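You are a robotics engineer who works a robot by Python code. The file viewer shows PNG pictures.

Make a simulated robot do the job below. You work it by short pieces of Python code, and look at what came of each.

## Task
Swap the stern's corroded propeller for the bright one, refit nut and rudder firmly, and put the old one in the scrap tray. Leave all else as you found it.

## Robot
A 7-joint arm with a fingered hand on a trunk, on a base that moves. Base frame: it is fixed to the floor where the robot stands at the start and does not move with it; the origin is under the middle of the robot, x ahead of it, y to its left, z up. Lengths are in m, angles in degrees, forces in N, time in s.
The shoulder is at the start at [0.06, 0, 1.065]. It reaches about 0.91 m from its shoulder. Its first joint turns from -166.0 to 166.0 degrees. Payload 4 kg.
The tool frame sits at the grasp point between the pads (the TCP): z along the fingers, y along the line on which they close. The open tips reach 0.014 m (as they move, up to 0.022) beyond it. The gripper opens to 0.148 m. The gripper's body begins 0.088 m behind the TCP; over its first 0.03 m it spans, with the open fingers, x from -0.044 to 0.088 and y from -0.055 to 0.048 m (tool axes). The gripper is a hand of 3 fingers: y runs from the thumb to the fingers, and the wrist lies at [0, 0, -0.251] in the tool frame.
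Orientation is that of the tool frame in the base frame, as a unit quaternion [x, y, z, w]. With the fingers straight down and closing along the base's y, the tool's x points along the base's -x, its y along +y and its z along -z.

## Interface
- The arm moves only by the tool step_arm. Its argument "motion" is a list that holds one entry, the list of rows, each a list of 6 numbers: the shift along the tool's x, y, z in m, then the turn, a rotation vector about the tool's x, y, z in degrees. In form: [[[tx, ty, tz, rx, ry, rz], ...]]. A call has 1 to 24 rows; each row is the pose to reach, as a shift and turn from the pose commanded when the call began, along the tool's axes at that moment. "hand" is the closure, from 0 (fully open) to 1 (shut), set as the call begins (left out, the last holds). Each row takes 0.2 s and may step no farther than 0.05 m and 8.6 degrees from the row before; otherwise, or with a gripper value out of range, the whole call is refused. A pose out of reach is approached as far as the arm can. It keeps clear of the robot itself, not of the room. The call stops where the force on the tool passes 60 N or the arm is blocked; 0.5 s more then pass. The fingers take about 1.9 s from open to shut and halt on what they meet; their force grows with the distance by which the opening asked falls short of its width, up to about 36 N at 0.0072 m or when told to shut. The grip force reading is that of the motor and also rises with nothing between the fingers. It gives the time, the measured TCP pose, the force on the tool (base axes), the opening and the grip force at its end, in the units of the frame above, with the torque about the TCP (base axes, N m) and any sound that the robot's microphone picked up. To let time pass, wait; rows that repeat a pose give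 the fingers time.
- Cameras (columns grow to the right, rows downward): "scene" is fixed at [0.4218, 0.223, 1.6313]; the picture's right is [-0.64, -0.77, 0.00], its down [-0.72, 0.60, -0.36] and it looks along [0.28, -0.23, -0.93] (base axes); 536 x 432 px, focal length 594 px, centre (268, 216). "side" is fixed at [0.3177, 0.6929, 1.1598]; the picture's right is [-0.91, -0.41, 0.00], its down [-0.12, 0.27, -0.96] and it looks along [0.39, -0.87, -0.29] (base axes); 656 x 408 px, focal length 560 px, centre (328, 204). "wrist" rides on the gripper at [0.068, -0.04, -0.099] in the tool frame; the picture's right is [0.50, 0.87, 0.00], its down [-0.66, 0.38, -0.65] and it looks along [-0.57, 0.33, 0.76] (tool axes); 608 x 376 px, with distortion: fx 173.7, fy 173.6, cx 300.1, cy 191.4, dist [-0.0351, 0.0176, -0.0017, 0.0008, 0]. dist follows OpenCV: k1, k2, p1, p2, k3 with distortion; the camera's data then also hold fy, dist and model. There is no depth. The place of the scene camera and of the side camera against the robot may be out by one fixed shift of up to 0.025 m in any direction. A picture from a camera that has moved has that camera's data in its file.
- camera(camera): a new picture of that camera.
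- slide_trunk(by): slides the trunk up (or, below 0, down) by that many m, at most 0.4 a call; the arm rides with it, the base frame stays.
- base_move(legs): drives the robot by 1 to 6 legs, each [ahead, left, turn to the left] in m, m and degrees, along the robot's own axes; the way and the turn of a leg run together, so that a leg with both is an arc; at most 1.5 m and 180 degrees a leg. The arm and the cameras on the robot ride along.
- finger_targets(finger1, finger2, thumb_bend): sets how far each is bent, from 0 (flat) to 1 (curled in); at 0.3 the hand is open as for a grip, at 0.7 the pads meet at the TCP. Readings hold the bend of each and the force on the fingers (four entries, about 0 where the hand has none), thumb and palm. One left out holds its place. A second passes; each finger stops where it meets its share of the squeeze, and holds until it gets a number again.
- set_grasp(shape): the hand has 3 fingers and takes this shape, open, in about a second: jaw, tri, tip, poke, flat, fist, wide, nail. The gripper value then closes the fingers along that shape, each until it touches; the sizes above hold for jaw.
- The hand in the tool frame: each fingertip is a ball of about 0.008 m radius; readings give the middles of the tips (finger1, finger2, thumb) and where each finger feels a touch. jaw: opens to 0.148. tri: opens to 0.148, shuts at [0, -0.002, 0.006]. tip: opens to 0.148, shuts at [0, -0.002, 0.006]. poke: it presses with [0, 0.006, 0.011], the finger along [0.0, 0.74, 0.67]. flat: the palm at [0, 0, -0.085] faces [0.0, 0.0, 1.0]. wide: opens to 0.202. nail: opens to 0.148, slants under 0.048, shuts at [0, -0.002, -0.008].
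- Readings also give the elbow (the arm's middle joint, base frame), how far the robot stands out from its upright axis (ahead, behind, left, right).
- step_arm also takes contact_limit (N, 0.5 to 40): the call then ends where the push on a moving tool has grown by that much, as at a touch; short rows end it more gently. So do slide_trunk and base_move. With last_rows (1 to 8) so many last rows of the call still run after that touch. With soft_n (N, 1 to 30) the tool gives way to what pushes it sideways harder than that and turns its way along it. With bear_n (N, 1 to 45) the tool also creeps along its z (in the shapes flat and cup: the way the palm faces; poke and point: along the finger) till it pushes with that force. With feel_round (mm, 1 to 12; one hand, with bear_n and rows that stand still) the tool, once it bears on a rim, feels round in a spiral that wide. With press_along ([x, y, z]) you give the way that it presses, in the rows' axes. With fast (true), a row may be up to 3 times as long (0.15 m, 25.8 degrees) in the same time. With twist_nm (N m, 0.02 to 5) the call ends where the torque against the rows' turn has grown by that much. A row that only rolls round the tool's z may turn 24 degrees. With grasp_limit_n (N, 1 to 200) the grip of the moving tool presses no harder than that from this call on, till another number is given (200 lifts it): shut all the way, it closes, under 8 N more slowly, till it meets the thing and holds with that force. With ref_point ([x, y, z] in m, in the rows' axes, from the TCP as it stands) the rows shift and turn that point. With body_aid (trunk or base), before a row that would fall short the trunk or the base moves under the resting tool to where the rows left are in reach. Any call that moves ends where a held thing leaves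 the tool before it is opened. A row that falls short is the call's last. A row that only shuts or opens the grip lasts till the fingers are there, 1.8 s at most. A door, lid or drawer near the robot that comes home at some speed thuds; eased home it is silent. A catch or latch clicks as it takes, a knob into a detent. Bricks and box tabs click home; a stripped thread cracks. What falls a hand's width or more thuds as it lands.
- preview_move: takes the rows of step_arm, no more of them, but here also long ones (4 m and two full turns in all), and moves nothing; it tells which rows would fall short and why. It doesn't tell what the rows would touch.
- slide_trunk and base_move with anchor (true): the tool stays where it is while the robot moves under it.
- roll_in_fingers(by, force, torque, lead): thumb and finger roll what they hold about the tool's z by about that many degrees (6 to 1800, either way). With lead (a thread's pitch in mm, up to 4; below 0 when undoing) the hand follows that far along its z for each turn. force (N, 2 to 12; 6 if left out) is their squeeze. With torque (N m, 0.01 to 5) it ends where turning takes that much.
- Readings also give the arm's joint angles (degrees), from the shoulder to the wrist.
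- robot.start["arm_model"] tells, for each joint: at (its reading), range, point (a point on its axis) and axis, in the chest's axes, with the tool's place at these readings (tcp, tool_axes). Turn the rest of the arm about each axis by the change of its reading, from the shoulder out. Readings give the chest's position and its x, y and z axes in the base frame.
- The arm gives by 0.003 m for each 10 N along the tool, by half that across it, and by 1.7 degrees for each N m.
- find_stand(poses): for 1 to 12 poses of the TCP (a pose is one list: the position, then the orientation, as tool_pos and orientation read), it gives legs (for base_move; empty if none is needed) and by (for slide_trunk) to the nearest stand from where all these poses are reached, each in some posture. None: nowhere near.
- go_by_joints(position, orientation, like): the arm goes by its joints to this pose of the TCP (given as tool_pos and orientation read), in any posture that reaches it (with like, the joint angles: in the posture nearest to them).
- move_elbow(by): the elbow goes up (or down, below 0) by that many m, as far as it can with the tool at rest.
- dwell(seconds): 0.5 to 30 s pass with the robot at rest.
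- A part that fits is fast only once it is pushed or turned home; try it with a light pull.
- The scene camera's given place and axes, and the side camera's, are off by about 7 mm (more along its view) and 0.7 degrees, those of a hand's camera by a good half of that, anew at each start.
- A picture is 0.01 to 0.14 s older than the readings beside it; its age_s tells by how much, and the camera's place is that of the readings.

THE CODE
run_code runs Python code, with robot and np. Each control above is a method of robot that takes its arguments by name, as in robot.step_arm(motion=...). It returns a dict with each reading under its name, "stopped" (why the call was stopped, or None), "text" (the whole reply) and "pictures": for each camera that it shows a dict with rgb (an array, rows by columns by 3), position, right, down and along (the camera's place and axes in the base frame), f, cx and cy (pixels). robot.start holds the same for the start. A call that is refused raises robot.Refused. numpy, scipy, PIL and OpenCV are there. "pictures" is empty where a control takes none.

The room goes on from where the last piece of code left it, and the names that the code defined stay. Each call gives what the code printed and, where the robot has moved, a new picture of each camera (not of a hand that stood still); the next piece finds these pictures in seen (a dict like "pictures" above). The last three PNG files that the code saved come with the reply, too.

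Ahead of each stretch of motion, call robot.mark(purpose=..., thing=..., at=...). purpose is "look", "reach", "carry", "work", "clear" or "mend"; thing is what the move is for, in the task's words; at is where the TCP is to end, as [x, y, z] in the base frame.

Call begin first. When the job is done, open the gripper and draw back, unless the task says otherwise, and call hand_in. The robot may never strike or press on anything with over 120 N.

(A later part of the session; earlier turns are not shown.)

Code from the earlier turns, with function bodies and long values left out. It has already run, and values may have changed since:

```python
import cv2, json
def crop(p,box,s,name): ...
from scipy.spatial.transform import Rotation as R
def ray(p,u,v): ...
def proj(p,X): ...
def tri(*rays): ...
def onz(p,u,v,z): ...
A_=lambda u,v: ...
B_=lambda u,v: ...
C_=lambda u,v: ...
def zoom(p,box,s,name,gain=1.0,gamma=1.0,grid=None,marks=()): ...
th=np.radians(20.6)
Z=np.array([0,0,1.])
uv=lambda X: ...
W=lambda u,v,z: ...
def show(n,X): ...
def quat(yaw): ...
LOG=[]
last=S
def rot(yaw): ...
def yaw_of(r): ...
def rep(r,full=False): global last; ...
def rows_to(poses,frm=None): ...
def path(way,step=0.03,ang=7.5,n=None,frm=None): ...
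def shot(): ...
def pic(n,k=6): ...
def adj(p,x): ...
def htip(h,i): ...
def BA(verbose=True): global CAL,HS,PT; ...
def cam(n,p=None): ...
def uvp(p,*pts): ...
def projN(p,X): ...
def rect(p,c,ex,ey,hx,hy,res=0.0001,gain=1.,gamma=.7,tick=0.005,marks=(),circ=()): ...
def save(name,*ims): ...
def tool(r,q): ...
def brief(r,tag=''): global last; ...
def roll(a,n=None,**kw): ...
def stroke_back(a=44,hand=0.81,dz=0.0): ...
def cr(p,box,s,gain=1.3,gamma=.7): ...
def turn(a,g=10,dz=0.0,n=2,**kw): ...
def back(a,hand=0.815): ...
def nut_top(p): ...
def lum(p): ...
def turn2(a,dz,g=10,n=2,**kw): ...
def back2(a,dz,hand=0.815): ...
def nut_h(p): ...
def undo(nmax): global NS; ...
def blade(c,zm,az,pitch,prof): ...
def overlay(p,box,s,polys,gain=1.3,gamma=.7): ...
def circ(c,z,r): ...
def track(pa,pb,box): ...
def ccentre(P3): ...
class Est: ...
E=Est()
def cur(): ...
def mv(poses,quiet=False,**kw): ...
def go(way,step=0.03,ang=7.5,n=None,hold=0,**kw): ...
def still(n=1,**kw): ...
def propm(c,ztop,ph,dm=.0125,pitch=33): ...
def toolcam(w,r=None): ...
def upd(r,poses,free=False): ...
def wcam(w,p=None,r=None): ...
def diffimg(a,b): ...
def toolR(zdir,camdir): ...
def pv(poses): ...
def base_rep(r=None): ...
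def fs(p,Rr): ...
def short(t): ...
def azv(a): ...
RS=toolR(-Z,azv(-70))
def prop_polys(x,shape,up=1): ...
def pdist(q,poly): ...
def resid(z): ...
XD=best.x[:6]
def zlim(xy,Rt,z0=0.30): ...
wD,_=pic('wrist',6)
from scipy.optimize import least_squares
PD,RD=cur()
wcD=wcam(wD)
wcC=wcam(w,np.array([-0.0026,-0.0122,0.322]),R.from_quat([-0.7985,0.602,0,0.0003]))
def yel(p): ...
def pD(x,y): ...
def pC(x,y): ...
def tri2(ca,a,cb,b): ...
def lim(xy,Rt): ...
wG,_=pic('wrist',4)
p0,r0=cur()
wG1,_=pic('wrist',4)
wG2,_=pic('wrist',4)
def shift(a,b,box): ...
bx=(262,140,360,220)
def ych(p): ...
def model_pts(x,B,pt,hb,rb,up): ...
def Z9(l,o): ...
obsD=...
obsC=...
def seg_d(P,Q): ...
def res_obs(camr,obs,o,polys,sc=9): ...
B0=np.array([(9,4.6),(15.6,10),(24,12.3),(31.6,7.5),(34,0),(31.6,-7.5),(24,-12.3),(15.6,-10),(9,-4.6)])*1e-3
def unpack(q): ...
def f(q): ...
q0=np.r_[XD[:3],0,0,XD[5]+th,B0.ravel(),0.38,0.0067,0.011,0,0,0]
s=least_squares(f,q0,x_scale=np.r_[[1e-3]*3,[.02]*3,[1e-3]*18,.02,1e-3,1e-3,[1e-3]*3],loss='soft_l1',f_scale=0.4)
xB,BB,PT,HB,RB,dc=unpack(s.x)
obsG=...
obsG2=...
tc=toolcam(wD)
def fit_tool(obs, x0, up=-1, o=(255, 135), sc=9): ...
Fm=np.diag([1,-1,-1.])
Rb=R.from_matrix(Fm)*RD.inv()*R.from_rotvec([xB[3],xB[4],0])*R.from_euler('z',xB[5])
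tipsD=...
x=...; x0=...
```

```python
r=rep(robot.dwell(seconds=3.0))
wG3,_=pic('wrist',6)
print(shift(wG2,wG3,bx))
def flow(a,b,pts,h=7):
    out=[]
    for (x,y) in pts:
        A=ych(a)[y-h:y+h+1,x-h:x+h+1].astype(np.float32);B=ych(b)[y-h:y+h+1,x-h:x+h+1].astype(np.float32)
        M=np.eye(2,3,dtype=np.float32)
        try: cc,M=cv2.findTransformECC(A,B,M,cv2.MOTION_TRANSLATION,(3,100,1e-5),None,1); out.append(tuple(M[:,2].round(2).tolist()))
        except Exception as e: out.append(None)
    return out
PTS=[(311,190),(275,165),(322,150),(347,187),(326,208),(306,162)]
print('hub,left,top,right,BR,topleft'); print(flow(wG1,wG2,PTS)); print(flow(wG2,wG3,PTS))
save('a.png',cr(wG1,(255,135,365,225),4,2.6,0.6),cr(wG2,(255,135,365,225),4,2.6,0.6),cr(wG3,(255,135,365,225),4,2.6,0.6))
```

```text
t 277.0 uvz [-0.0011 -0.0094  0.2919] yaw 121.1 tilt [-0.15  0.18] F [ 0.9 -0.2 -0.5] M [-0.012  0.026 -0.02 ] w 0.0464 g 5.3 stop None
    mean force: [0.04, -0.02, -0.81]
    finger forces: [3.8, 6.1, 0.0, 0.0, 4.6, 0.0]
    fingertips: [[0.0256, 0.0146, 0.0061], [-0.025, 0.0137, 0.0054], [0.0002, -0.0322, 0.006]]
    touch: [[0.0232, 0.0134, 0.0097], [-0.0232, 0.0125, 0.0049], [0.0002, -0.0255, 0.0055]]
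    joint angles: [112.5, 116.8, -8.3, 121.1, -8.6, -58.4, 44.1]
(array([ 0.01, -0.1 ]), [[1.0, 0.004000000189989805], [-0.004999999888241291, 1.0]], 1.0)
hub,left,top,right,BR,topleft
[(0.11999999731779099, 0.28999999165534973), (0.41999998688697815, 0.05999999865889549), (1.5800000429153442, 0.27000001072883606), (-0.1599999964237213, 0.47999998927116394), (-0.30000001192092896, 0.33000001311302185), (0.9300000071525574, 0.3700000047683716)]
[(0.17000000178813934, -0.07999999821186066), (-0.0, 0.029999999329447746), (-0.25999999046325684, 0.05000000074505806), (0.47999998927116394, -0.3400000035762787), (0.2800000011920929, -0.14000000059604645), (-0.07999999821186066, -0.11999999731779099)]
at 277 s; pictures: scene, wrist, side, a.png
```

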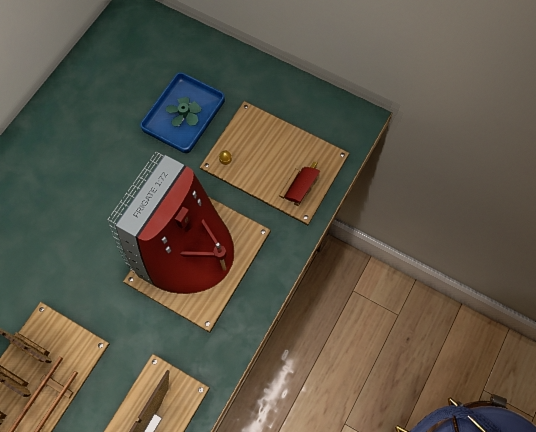

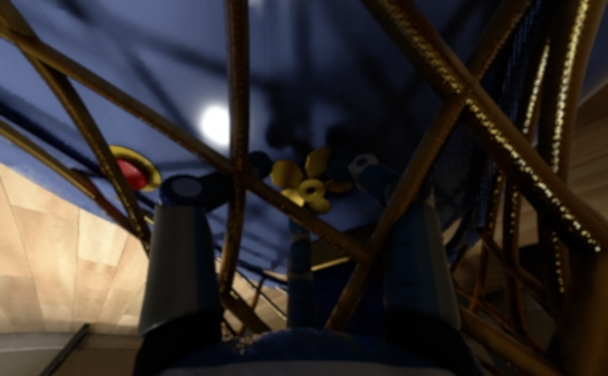

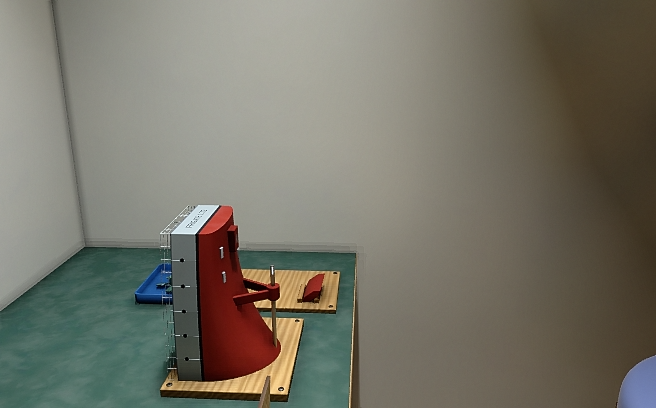

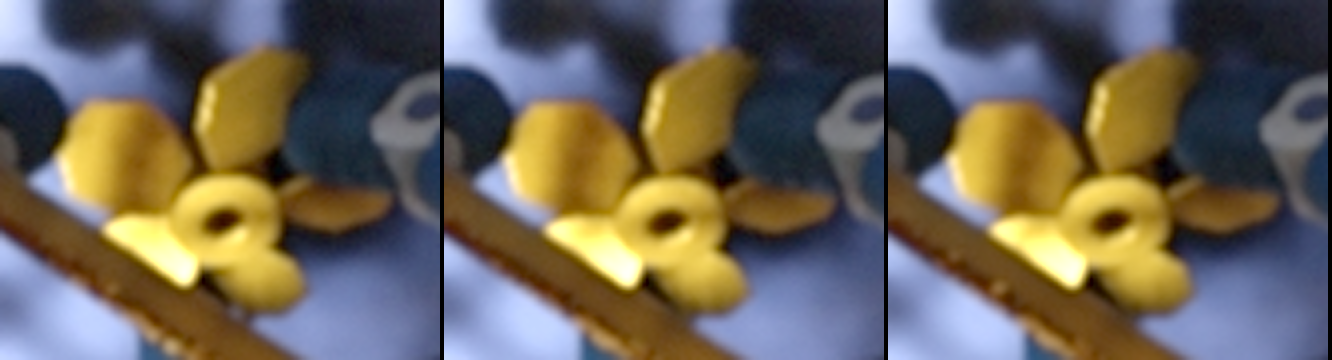

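```python
for r_ in LOG:
    if 207<r_['time_s']<272:
        print(r_['time_s'],r_['tool_pos'],'yaw %.1f'%yaw_of(r_),'zt',R.from_quat(r_['orientation']).apply([0,0,1]).round(2),r_['joint angles'],'elbow uv',uv(np.array(r_['elbow'])),r_['robot x, y, heading'],r_['chest position'][2])
print(robot.start['arm_model'])
way=[(np.array([0.010,-0.030,0.312]),toolR(-Z,azv(-38))),(np.array([0.06,-0.14,0.330]),toolR(-Z,azv(-62))),(np.array([0.13,-0.275,0.346]),RS)]
ps=path(way,step=0.025,ang=6)
print(len(ps),pv(ps))
print(pv([(p_-np.array([0,0,0.01]),r_) for p_,r_ in ps]))
```

```text
207.8 [0.9357, -0.0008, 0.7663] yaw -78.4 zt [ 0.  0. -1.] [0.0, 64.5, 0.3, 61.5, -0.1, 53.7, -11.7] elbow uv [ 0.6097 -0.2317  1.1769] [0.2724, -0.0008, -0.3] 1.0665
210.1 [0.7892, -0.0616, 0.77] yaw -65.4 zt [ 0.  0. -1.] [9.7, 44.7, 3.1, 104.4, -4.1, 30.8, -28.9] elbow uv [ 0.5363 -0.2492  1.2831] [0.2724, -0.0008, -0.3] 1.0665
212.6 [0.7922, -0.059, 0.7534] yaw -65.4 zt [ 0.  0. -1.] [9.0, 47.4, 2.9, 103.2, -4.3, 29.4, -28.3] elbow uv [ 0.5496 -0.2554  1.2653] [0.2724, -0.0008, -0.3] 1.0665
213.5 [0.7923, -0.0591, 0.7537] yaw -65.4 zt [ 0. -0. -1.] [9.0, 47.3, 2.9, 103.2, -4.3, 29.4, -28.2] elbow uv [ 0.5467 -0.252   1.2696] [0.2724, -0.0008, -0.3] 1.0665
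214.9 [0.7923, -0.0585, 0.7831] yaw -65.4 zt [ 0.  0. -1.] [9.4, 43.4, 3.3, 104.1, -4.1, 32.5, -28.5] elbow uv [ 0.534  -0.2465  1.2866] [0.2724, -0.0008, -0.3] 1.0665
219.0 [0.6641, 0.123, 0.8924] yaw -65.4 zt [ 0.  0. -1.] [-12.0, 16.5, 9.9, 126.7, -4.7, 37.0, 0.3] elbow uv [ 0.4396 -0.1322  1.3782] [0.2724, -0.0008, -0.3] 1.0665
221.6 [0.6982, 0.012, 0.919] yaw -65.4 zt [-0.  0. -1.] [2.5, 14.7, 5.3, 122.6, -1.8, 42.7, -21.0] elbow uv [ 0.421  -0.1613  1.3824] [0.2724, -0.0008, -0.3] 1.0665
225.9 [0.5386, 0.2351, 1.0198] yaw 85.4 zt [-0. -0. -1.] [-22.0, -3.6, 26.2, 124.0, 1.8, 59.4, -128.3] elbow uv [ 0.3221 -0.1029  1.402 ] [0.2724, -0.0008, -0.3] 1.0665
228.0 [0.265, 0.2362, 1.0195] yaw 84.8 zt [-0.  0. -1.] [-22.0, -3.7, 26.2, 124.1, 1.9, 59.3, -128.2] elbow uv [ 0.065  -0.0011  1.406 ] [-0.0033, -0.002, -0.2] 1.067
231.1 [0.3297, 0.1472, 1.0004] yaw -8.8 zt [ 0.  0. -1.] [-9.2, -2.9, 18.8, 127.3, 1.3, 55.5, -54.3] elbow uv [ 0.0755 -0.0115  1.4033] [0.001, -0.0022, -0.3] 1.0655
236.4 [0.4321, 0.1579, 0.8399] yaw 171.1 zt [-0.  0. -1.] [-31.3, 29.9, -9.3, 117.2, 8.5, 33.7, 114.6] elbow uv [0.2516 0.008  1.3419] [0.001, -0.0022, -0.3] 1.0655
239.9 [0.3148, -0.0282, 0.4996] yaw 150.1 zt [-0. -0. -1.] [8.3, 84.1, 1.9, 116.8, 5.8, -20.9, 105.8] elbow uv [ 0.3521 -0.1884  1.0663] [0.001, -0.0022, -0.3] 1.0674
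242.9 [0.1286, -0.2756, 0.4864] yaw 80.0 zt [ 0.  0. -1.] [74.6, 85.6, -0.8, 110.3, -3.2, -15.9, 117.9] elbow uv [ 0.0217 -0.3566  1.0541] [0.001, -0.0022, -0.3] 1.0679
252.4 [0.1283, -0.2749, 0.3463] yaw 80.2 zt [ 0.  0. -1.] [74.2, 85.4, -1.0, 110.6, -4.0, -16.0, 118.9] elbow uv [ 0.0219 -0.3559  0.9191] [0.001, -0.0022, -0.3] 0.9269
264.9 [-0.0025, -0.0105, 0.3243] yaw 79.5 zt [ 0. -0. -1.] [84.3, 117.7, -11.3, 127.8, -11.0, -66.4, 115.4] elbow uv [-0.0274 -0.2889  0.7348] [0.001, -0.0022, -0.3] 0.9254
266.2 [-0.0022, -0.0124, 0.3219] yaw 105.9 zt [ 0.  0. -1.] [82.7, 117.9, -11.4, 127.2, -11.1, -66.0, 90.8] elbow uv [-0.0171 -0.2925  0.7375] [0.001, -0.0022, -0.3] 0.9254
268.2 [0.0018, -0.0106, 0.2812] yaw 121.3 zt [-0.01  0.   -1.  ] [110.3, 118.0, -8.4, 118.9, -8.5, -57.6, 46.5] elbow uv [-0.1335 -0.2278  0.7367] [0.001, -0.0022, -0.3] 0.9247
269.1 [0.0017, -0.0099, 0.2791] yaw 121.1 zt [-0.  0. -1.] [112.7, 118.0, -8.1, 118.6, -8.4, -57.1, 44.1] elbow uv [-0.1407 -0.2183  0.7374] [0.001, -0.0022, -0.3] 0.9248
270.9 [0.0018, -0.0102, 0.2792] yaw 121.1 zt [-0. -0. -1.] [112.7, 118.0, -8.1, 118.6, -8.4, -57.2, 44.1] elbow uv [-0.1407 -0.2183  0.7374] [0.001, -0.0022, -0.3] 0.9248
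{'at': [-8.8, -2.31, -3.36, 114.51, -0.15, 67.79, -84.49], 'range': [[-164.0, 164.0], [-84.0, 118.0], [-147.0, 147.0], [2.0, 147.0], [-164.0, 164.0], [-115.0, 115.0], [-172.0, 172.0]], 'point': [[0.06, -0.0001, -0.1617], [0.06, -0.0001, 0.0002], [0.056, -0.0007, 0.1011], [0.0829, 0.0013, 0.338], [0.192, 0.0117, 0.3327], [0.3947, 0.0312, 0.2496], [0.3947, 0.0312, 0.1796]], 'axis': [[0.0, 0.0001, -1.0], [-0.1529, 0.9882, 0.0001], [-0.0398, -0.0062, 0.9992], [-0.0948, 0.9955, 0.0024], [0.9216, 0.0887, -0.3779], [-0.0957, 0.9954, 0.0], [0.0, 0.0, -1.0]], 'slides': [False, False, False, False, False, False, False], 'tcp': [0.3947, 0.0312, -0.0011], 'tool_axes': [[-1.0, 0.0002, 0.0], [0.0002, 1.0, 0.0], [0.0, 0.0, -1.0]]}
14 every row is in reach
every row is in reach
at 277 s; pictures: scene, wrist, side
```

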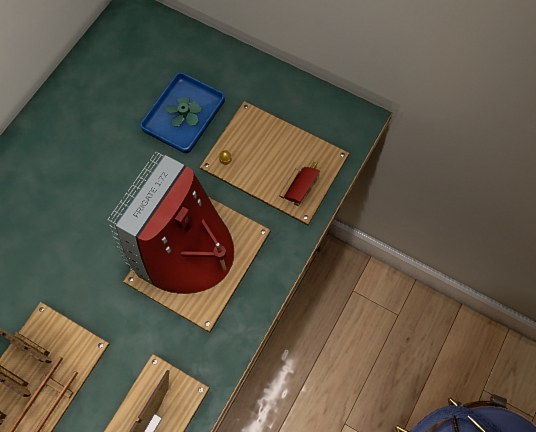

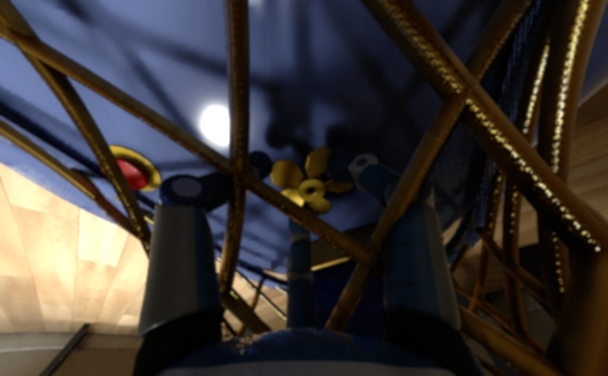

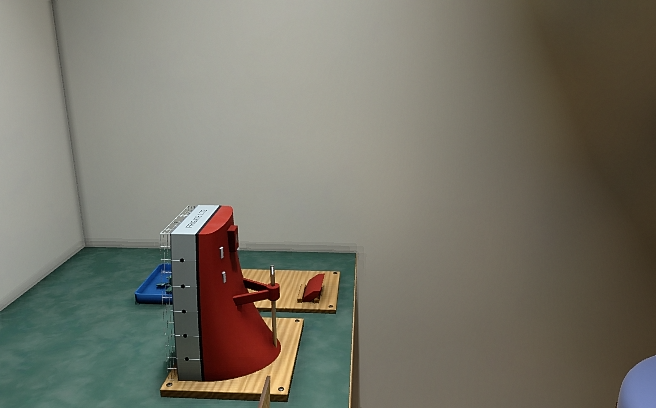

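```python
robot.mark(purpose='mend',thing='bright propeller',at=[0.13,-0.275,0.346])
ps=path(way,step=0.022,ang=6)
r=mv(ps)
wH,_=pic('wrist',4)
save('a.png',cr(wG3,(255,135,365,225),4,2.6,0.6),cr(wH,(255,135,365,225),4,1.3,0.7))
```

```text
t 281.4 uvz [ 0.0249 -0.3016  0.348 ] yaw 80.2 tilt [ 0.15 -0.07] F [-0.3 -0.2 -1.2] M [-0.032  0.001  0.02 ] w 0.0464 g 4.4 stop None
    finger forces: [4.2, 6.4, 0.0, 0.0, 4.2, 0.0]
    fingertips: [[0.0256, 0.0146, 0.0061], [-0.025, 0.0137, 0.0054], [0.0, -0.0312, 0.005]]
    touch: [[0.0243, 0.0126, 0.0105], [-0.0226, 0.0119, 0.0044], [0.0001, -0.025, 0.0057]]
    joint angles: [98.0, 88.6, 18.3, 111.3, 44.1, -26.7, 50.9]
    joints allow a turn about the tool's z of: [170.0, -360.0]
    est [ 0.0249 -0.3021  0.3474] +- [0.68 0.68 0.68]
at 281 s; pictures: scene, wrist, side, a.png
```

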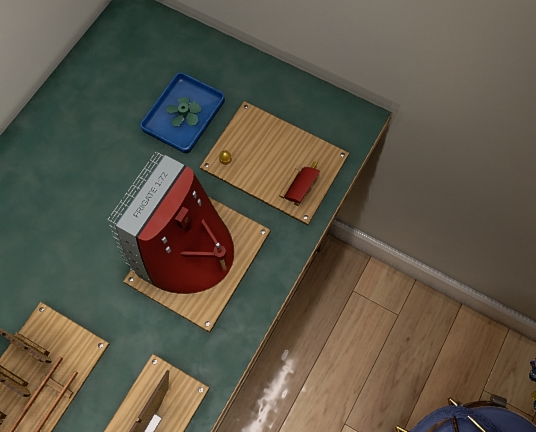

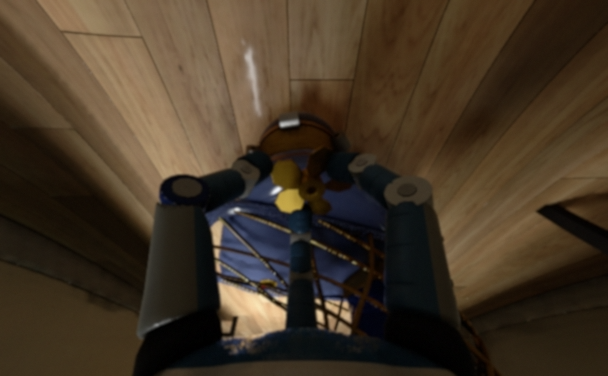

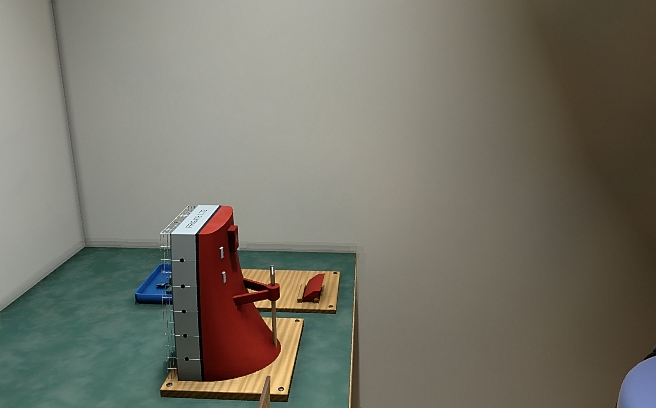

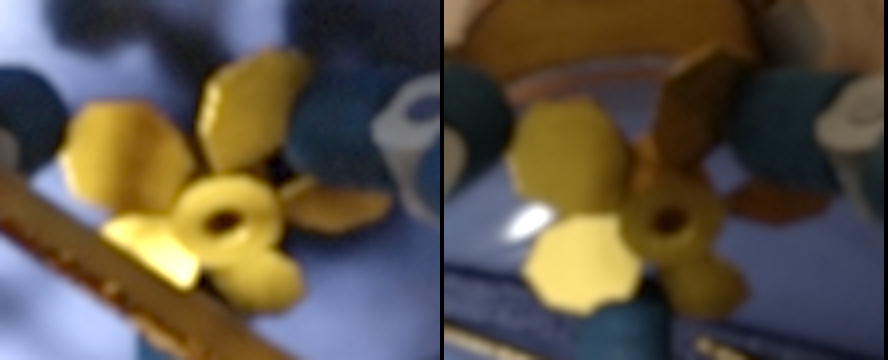

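```python
def held():
    t=[l for l in last['text'].split('\n') if l.startswith('touch')]
    return last['gripper_width'],t
robot.mark(purpose='carry',thing='bright propeller',at=[0.13,-0.275,0.487])
r=rep(robot.slide_trunk(by=0.14)); upd(r,None,free=True)
print(uv(np.array(r['elbow'])),r['chest position'])
way=[(np.array([0.27,-0.215,0.53]),rot(138)),(np.array([0.39,-0.155,0.67]),rot(203)),(np.array([0.497,-0.109,0.808]),rot(266))]
ps=path(way,step=0.03,ang=7.5,n=24)
print(pv(ps))
print([round(float(np.degrees((a[1].inv()*b[1]).magnitude())),1) for a,b in zip(ps,ps[1:])])
print([round(float(np.linalg.norm(a[0]-b[0])),3) for a,b in zip(ps,ps[1:])])
```

```text
t 283.5 uvz [ 0.0249 -0.3027  0.4872] yaw 80.2 tilt [ 0.15 -0.07] F [ 0.5  0.8 -0.8] M [ 0.021 -0.029  0.   ] w 0.0473 g 5.4 stop None
    finger forces: [4.2, 6.3, 0.0, 0.2, 4.9, 0.1]
    fingertips: [[0.0252, 0.0145, 0.0055], [-0.0256, 0.0143, 0.0056], [-0.0007, -0.0321, 0.0048]]
    touch: [[0.0252, 0.0123, 0.0104], [-0.0228, 0.0124, 0.005], [0.0002, -0.0264, 0.006]]
    joint angles: [98.2, 88.9, 18.4, 111.0, 44.4, -26.8, 50.4]
[-0.1008 -0.3238  1.039 ] [-0.0004, 0.0015, 1.0669]
would fall short: row 23, 24 (row 23: joint 5, 7 at its end (1 is at the shoulder); short by 0.001 m and 15.0 degrees; another posture of the arm reaches the last pose; with body_aid the robot looks for a place from which the rows are in reach)
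[8.1, 8.1, 8.1, 8.1, 8.1, 8.1, 8.1, 8.1, 8.1, 8.1, 8.1, 8.1, 8.1, 8.1, 8.1, 8.1, 8.1, 8.1, 8.1, 8.1, 8.1, 8.1, 4.0]
[0.023, 0.023, 0.023, 0.022, 0.022, 0.021, 0.021, 0.022, 0.023, 0.024, 0.025, 0.026, 0.026, 0.025, 0.024, 0.023, 0.023, 0.023, 0.023, 0.023, 0.023, 0.023, 0.011]
at 284 s; pictures: scene, wrist, side
```

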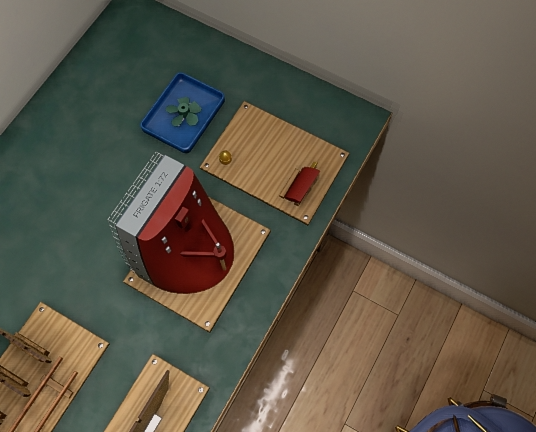

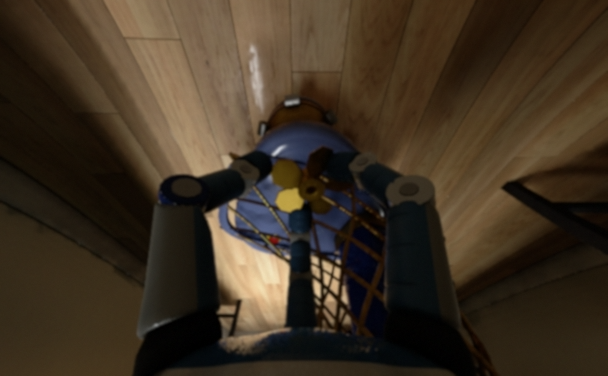

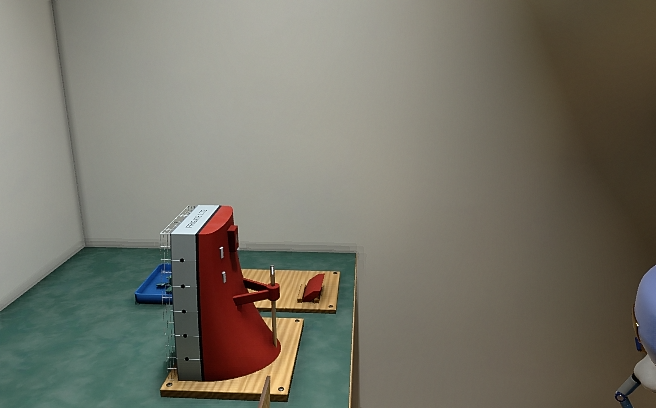

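```python
AM=robot.start['arm_model']
def fk(q,chest=None,axes=None):
    chest=np.array(last['chest position']) if chest is None else chest
    A=np.array(last['chest axes']).T if axes is None else axes
    pts=np.array(AM['point']+[AM['tcp']],float); ax=np.array(AM['axis'],float); T=np.array(AM['tool_axes'],float).T
    for i in range(7):
        Rr=R.from_rotvec(ax[i]/np.linalg.norm(ax[i])*np.radians(q[i]-AM['at'][i]))
        pts[i+1:]=pts[i]+Rr.apply(pts[i+1:]-pts[i]); 
        if i<6: ax[i+1:]=Rr.apply(ax[i+1:])
        T=Rr.as_matrix()@T
    return chest+pts@A.T,R.from_matrix(A@T)
q0=np.array(last['joint angles'])
P_,R_=fk(q0); print(P_[-1],last['tool_pos'],np.degrees((R_.inv()*E.r).magnitude()))
def ik(p,r,qs,fix3=0.0):
    def f(q):
        P_,R_=fk(q); return np.r_[(P_[-1]-p)*1000,(R_.inv()*r).as_rotvec(degrees=True)*5,(q[2]-fix3)*0.1]
    return least_squares(f,qs).x
YF=-59.0
PT1=np.array([0.497,-0.109,0.808])
q1=ik(PT1,rot(YF),[14,35,0,115,0,30,-40]); print(q1.round(1))
for t in np.linspace(0,1,9):
    P_,R_=fk(q0+(q1-q0)*t); print(round(t,2),'tcp',uv(P_[-1]),'elbow',uv(P_[3]),'wrist',uv(P_[5]),'tilt',np.degrees(np.arccos(-R_.apply([0,0,1])[2])).round(1))
```

```text
[ 0.1298 -0.274   0.4878] [0.1298, -0.2746, 0.4872] 0.18003925231754003
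[ 13.6  38.9   0.  107.1  -0.   34.  -45.1]
0.0 tcp [ 0.025  -0.3022  0.4878] elbow [-0.099  -0.3198  1.0389] wrist [ 0.025  -0.3022  0.7385] tilt 0.0
0.12 tcp [ 0.0668 -0.3489  0.5145] elbow [-0.0431 -0.3438  1.0753] wrist [ 0.0526 -0.3344  0.7644] tilt 4.6
0.25 tcp [ 0.1214 -0.3808  0.5469] elbow [ 0.017  -0.3536  1.1118] wrist [ 0.092  -0.3623  0.7952] tilt 8.0
0.38 tcp [ 0.1826 -0.3958  0.5836] elbow [ 0.0772 -0.3484  1.1478] wrist [ 0.1419 -0.3818  0.8306] tilt 9.9
0.5 tcp [ 0.2446 -0.3942  0.6235] elbow [ 0.1333 -0.3289  1.1829] wrist [ 0.1995 -0.3898  0.8701] tilt 10.4
0.62 tcp [ 0.3025 -0.3782  0.6661] elbow [ 0.1815 -0.2969  1.2167] wrist [ 0.2612 -0.3837  0.9133] tilt 9.6
0.75 tcp [ 0.3532 -0.351   0.711 ] elbow [ 0.2189 -0.255   1.2488] wrist [ 0.3226 -0.3624  0.9595] tilt 7.5
0.88 tcp [ 0.3948 -0.3162  0.7582] elbow [ 0.2431 -0.207   1.2787] wrist [ 0.3793 -0.3262  1.0083] tilt 4.2
1.0 tcp [ 0.4269 -0.2769  0.808 ] elbow [ 0.2531 -0.1566  1.3063] wrist [ 0.4269 -0.2769  1.0587] tilt 0.0
at 284 s; pictures: none, as the robot has not moved
```

```python
robot.mark(purpose='carry',thing='bright propeller',at=[float(x) for x in PT1])
r=rep(robot.go_by_joints(position=[float(x) for x in PT1],orientation=[float(x) for x in rot(YF).as_quat()],like=[float(x) for x in q1])); upd(r,None,free=True)
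wI,_=pic('wrist',4)
save('a.png',cr(wH,(255,135,365,225),4,1.3,0.7),cr(wI,(255,135,365,225),4,1.3,0.7))
```

```text
t 286.6 uvz [ 0.4258 -0.277   0.807 ] yaw -59.1 tilt [ 0.16 -0.01] F [-0.1 -0.4 -0.7] M [-0.006  0.013 -0.02 ] w 0.047 g 5.3 stop None
    finger forces: [4.5, 4.6, 0.1, 0.0, 3.8, 0.1]
    fingertips: [[0.0243, 0.0136, 0.0047], [-0.0254, 0.0131, 0.0049], [-0.0007, -0.0321, 0.0048]]
    touch: [[0.0256, 0.0109, 0.0118], [-0.0231, 0.011, 0.004], [0.002, -0.026, 0.0057]]
    joint angles: [15.0, 38.7, 1.7, 107.3, -1.7, 33.9, -43.6]
at 287 s; pictures: scene, wrist, side, a.png
```

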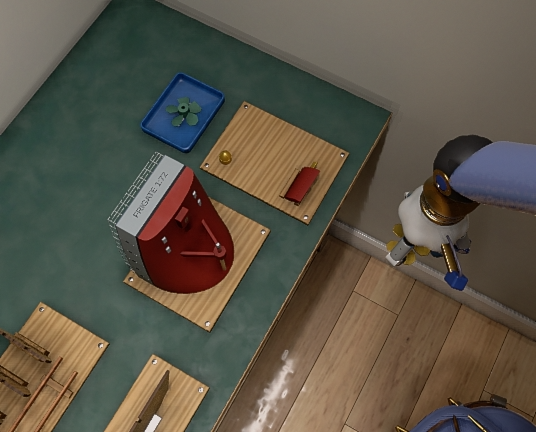

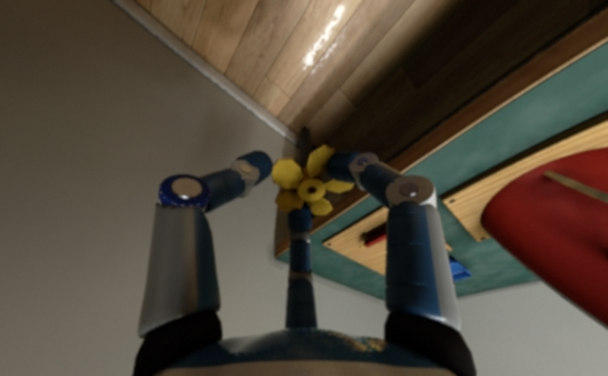

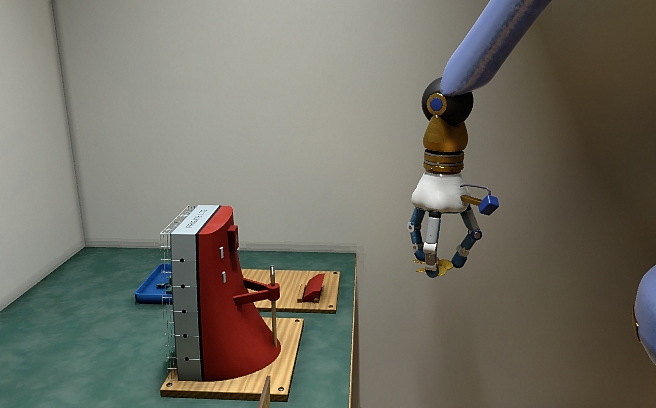

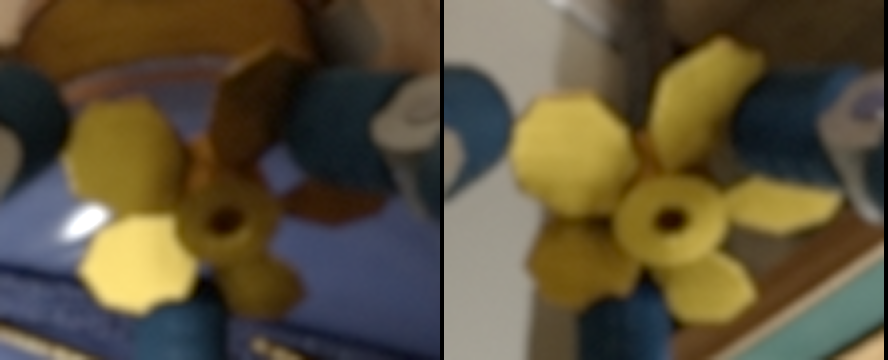

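```python
sI,_=pic('side',6)
save('a.png',cr(sI,(400,235,480,290),12,1.3,0.7))
save('b.png',cr(wI,(245,130,375,230),8,1.2,0.8))
print({k:v for k,v in last.items() if k in('touch','finger forces','fingertips','gripper_width')})
```

```text
{'gripper_width': 0.047, 'finger forces': [4.5, 4.6, 0.1, 0.0, 3.8, 0.1], 'fingertips': [[0.0243, 0.0136, 0.0047], [-0.0254, 0.0131, 0.0049], [-0.0007, -0.0321, 0.0048]], 'touch': [[0.0256, 0.0109, 0.0118], [-0.0231, 0.011, 0.004], [0.002, -0.026, 0.0057]]}
at 287 s; pictures: a.png, b.png
```

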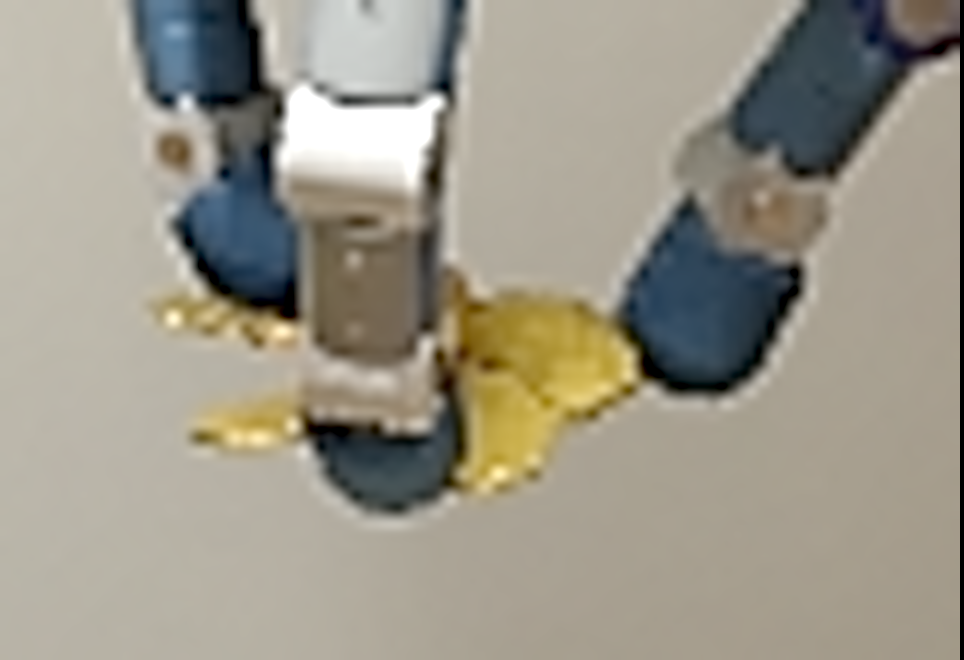

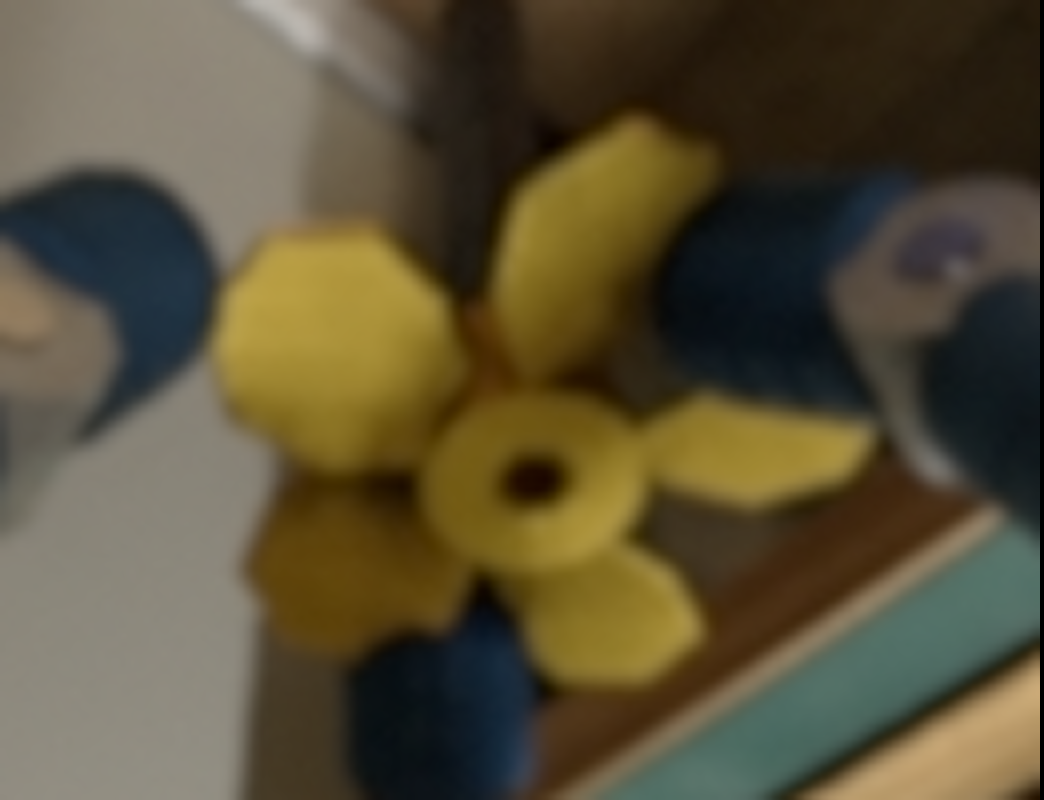

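```python
robot.mark(purpose='carry',thing='bright propeller',at=[0.768,-0.109,0.807])
r=rep(robot.base_move(legs=[[0.271,0.002,0.0]])); upd(r,None,free=True)
print(r['robot x, y, heading'])
wJ,_=pic('wrist',6); sJ,_=pic('side',6); cJ,_=pic('scene',6)
save('a.png',cr(wJ,(150,60,470,330),3,1.2,0.8))
```

```text
t 289.2 uvz [ 0.6797 -0.3749  0.8077] yaw -59.3 tilt [0.09 0.07] F [ 0.4  0.2 -0.7] M [-0.052 -0.023 -0.02 ] w 0.0456 g 4.8 stop None
    finger forces: [7.2, 5.4, 0.0, 0.1, 3.1, 0.2]
    fingertips: [[0.0267, 0.0149, 0.0054], [-0.0236, 0.0131, 0.0045], [0.0, -0.0304, 0.0044]]
    touch: [[0.0276, 0.0128, 0.0135], [-0.0213, 0.0131, 0.0054], [0.0029, -0.0246, 0.0059]]
    joint angles: [15.0, 38.7, 1.7, 107.3, -1.8, 34.0, -43.6]
[0.2725, -0.002, -0.9]
at 289 s; pictures: scene, wrist, side, a.png
```

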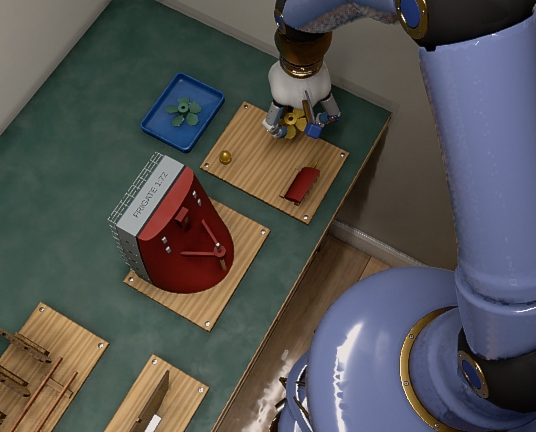

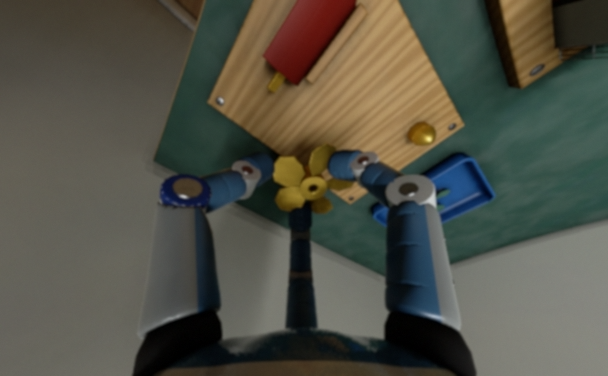

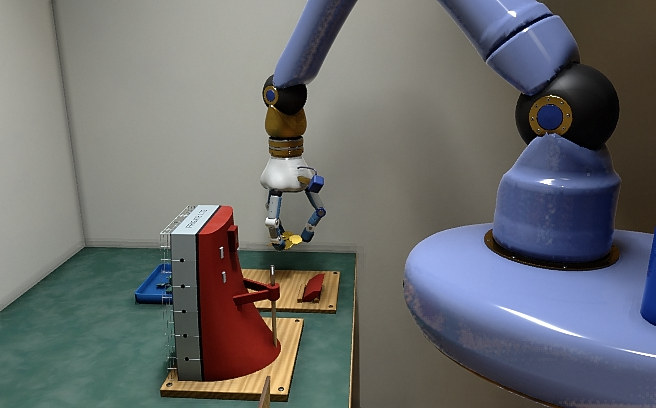

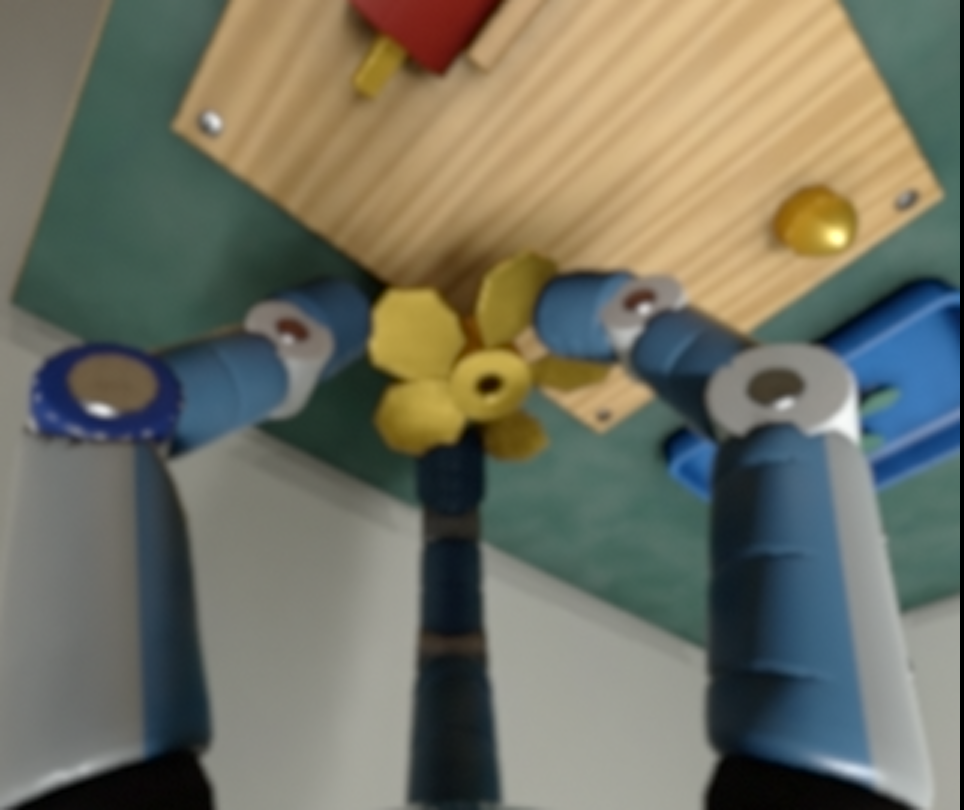

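```python
wc=wcam(wJ)
for nm,(x,y) in {'corner near-right':(172,128),'corner far-left':(944,196),'corner far-right':(601,434),'rail end':(480,72)}.items():
    print(nm,uv(onz(wc,150+x/3,60+y/3,0.7293)))
print('nut',uv(onz(wc,150+817/3,60+221/3,0.7293+0.011)))
print('tang',uv(onz(wc,150+362/3,60+92/3,0.748)))
# finger tips in the fixed cameras against the readings
sc_=cam('scene',cJ); sd_=cam('side',sJ)
T=np.array([E.p+E.r.apply(t) for t in last['fingertips']])
circ=lambda c,cm,rad=0.008:[c+rad*(np.cos(a)*np.array(cm['right'])+np.sin(a)*np.array(cm['down'])) for a in np.linspace(0,2*np.pi,20)]
save('a.png',overlay(sd_,(255,205,335,265),10,[circ(t,sd_) for t in T]))
save('b.png',overlay(sc_,(250,90,350,150),9,[circ(t,sc_) for t in T]))
```

```text
corner near-right [ 0.5874 -0.4015  0.7293]
corner far-left [ 0.7951 -0.2534  0.7293]
corner far-right [ 0.7956 -0.4017  0.7293]
rail end [ 0.6507 -0.3288  0.7293]
nut [ 0.7616 -0.2872  0.7403]
tang [ 0.6271 -0.3509  0.748 ]
at 289 s; pictures: a.png, b.png
```

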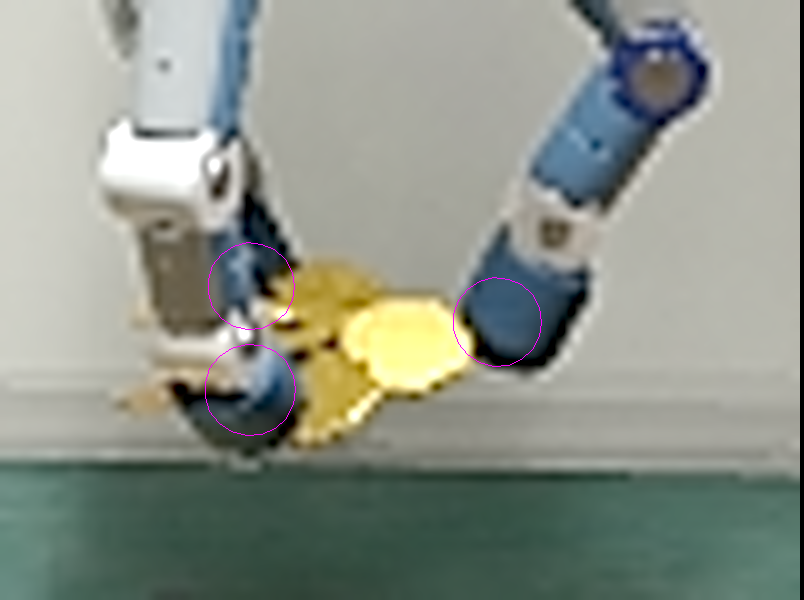

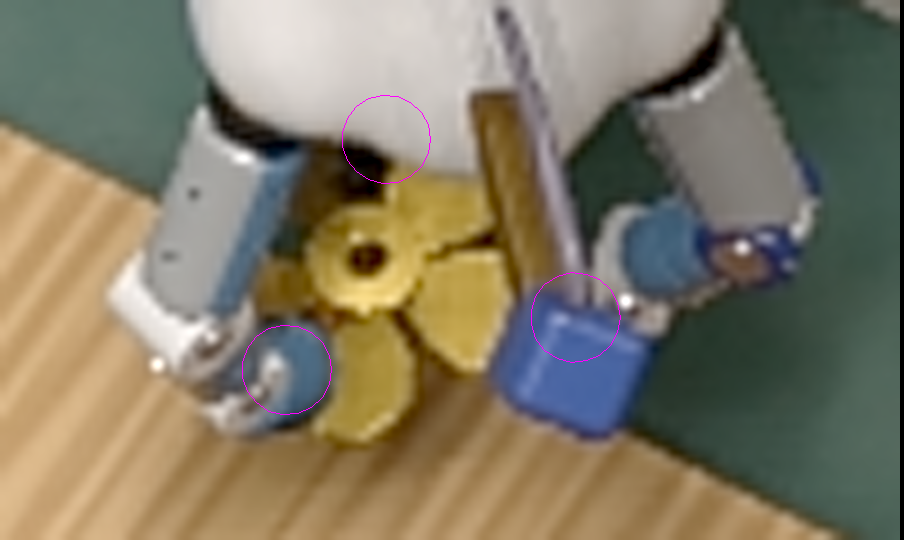

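```python
PS=W(0.683,-0.371,0.746)
robot.mark(purpose='carry',thing='bright propeller',at=[float(x) for x in W(0.683,-0.371,0.753)])
r=go([(W(0.6825,-0.3715,0.772),rot(YF)),(PS,rot(YF))],step=0.008,contact_limit=2.0)
```

```text
t 292.4 uvz [ 0.6828 -0.3726  0.7501] yaw -58.8 tilt [0.09 0.07] F [-0.7  1.  -0.8] M [ 0.012 -0.026 -0.02 ] w 0.0466 g 5.0 stop stopped in row 9: the force on the tool changed by as much as was asked; the commanded pose now lies on the row's line, as far along as the tool got
    finger forces: [8.8, 6.1, 0.0, 0.0, 2.8, 0.0]
    fingertips: [[0.0264, 0.0154, 0.0054], [-0.0236, 0.0131, 0.0045], [0.0, -0.0304, 0.0044]]
    touch: [[0.0273, 0.0123, 0.0116], [-0.0204, 0.0139, 0.0058], [0.0044, -0.0251, 0.0051]]
    joint angles: [14.3, 46.7, 1.6, 106.0, -2.3, 27.3, -43.1]
    joints allow a turn about the tool's z of: [270.0, -180.0]
    stopped in row 9: the force on the tool changed by as much as was asked; the commanded pose now lies on the row's line, as far along as the tool got
    est [ 0.6828 -0.372   0.7501] +- [0.66 0.66 0.78]
at 292 s; pictures: scene, wrist, side
```

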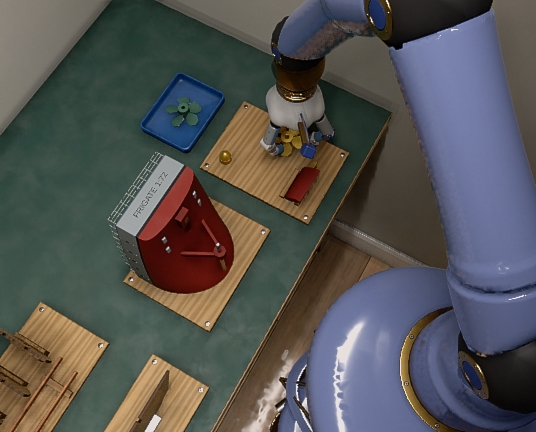

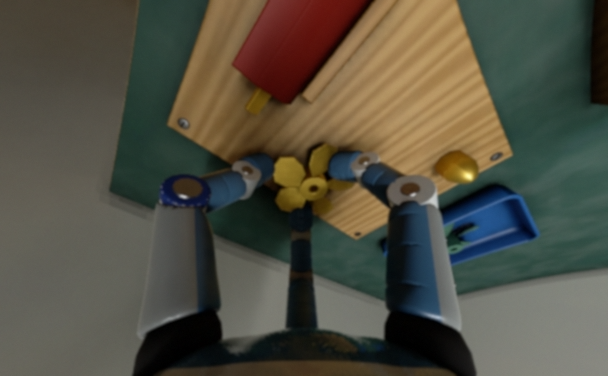

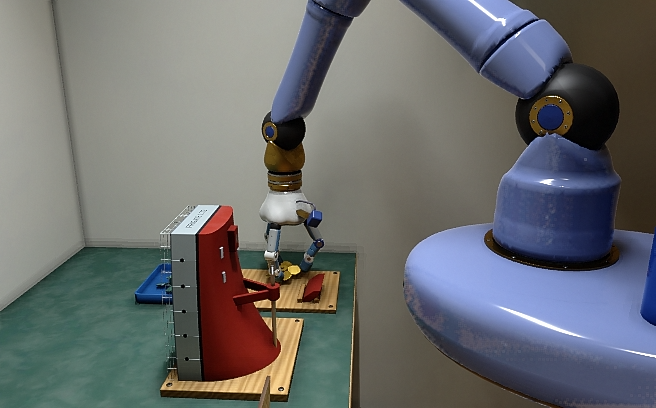

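```python
robot.mark(purpose='mend',thing='bright propeller',at=[float(x) for x in E.p])
r=still(2,hand=0.46)
wK,_=pic('wrist',6); sK,_=pic('side',6); cK,_=pic('scene',6)
save('a.png',cr(wK,(245,130,375,230),8,1.2,0.8))
save('b.png',cr(sK,(255,235,345,305),10,1.3,0.7))
save('c.png',cr(cK,(245,105,345,175),9,1.3,0.7))
```

```text
t 294.7 uvz [ 0.6828 -0.3727  0.7499] yaw -58.8 tilt [0.09 0.07] F [-0.3  0.1 -1.2] M [-0.009  0.004 -0.01 ] w 0.0797 g 0.2 stop None
    mean force: [-0.13, -0.15, 0.05]
    finger forces: [0.0, 0.0, 0.0, 0.0, 0.0, 0.0]
    fingertips: [[0.041, 0.0238, 0.0063], [-0.0421, 0.0237, 0.0054], [-0.0001, -0.0482, 0.006]]
    joint angles: [14.3, 46.8, 1.6, 105.7, -2.3, 27.4, -43.2]
    joints allow a turn about the tool's z of: [270.0, -180.0]
at 295 s; pictures: scene, wrist, side, a.png, b.png, c.png
```

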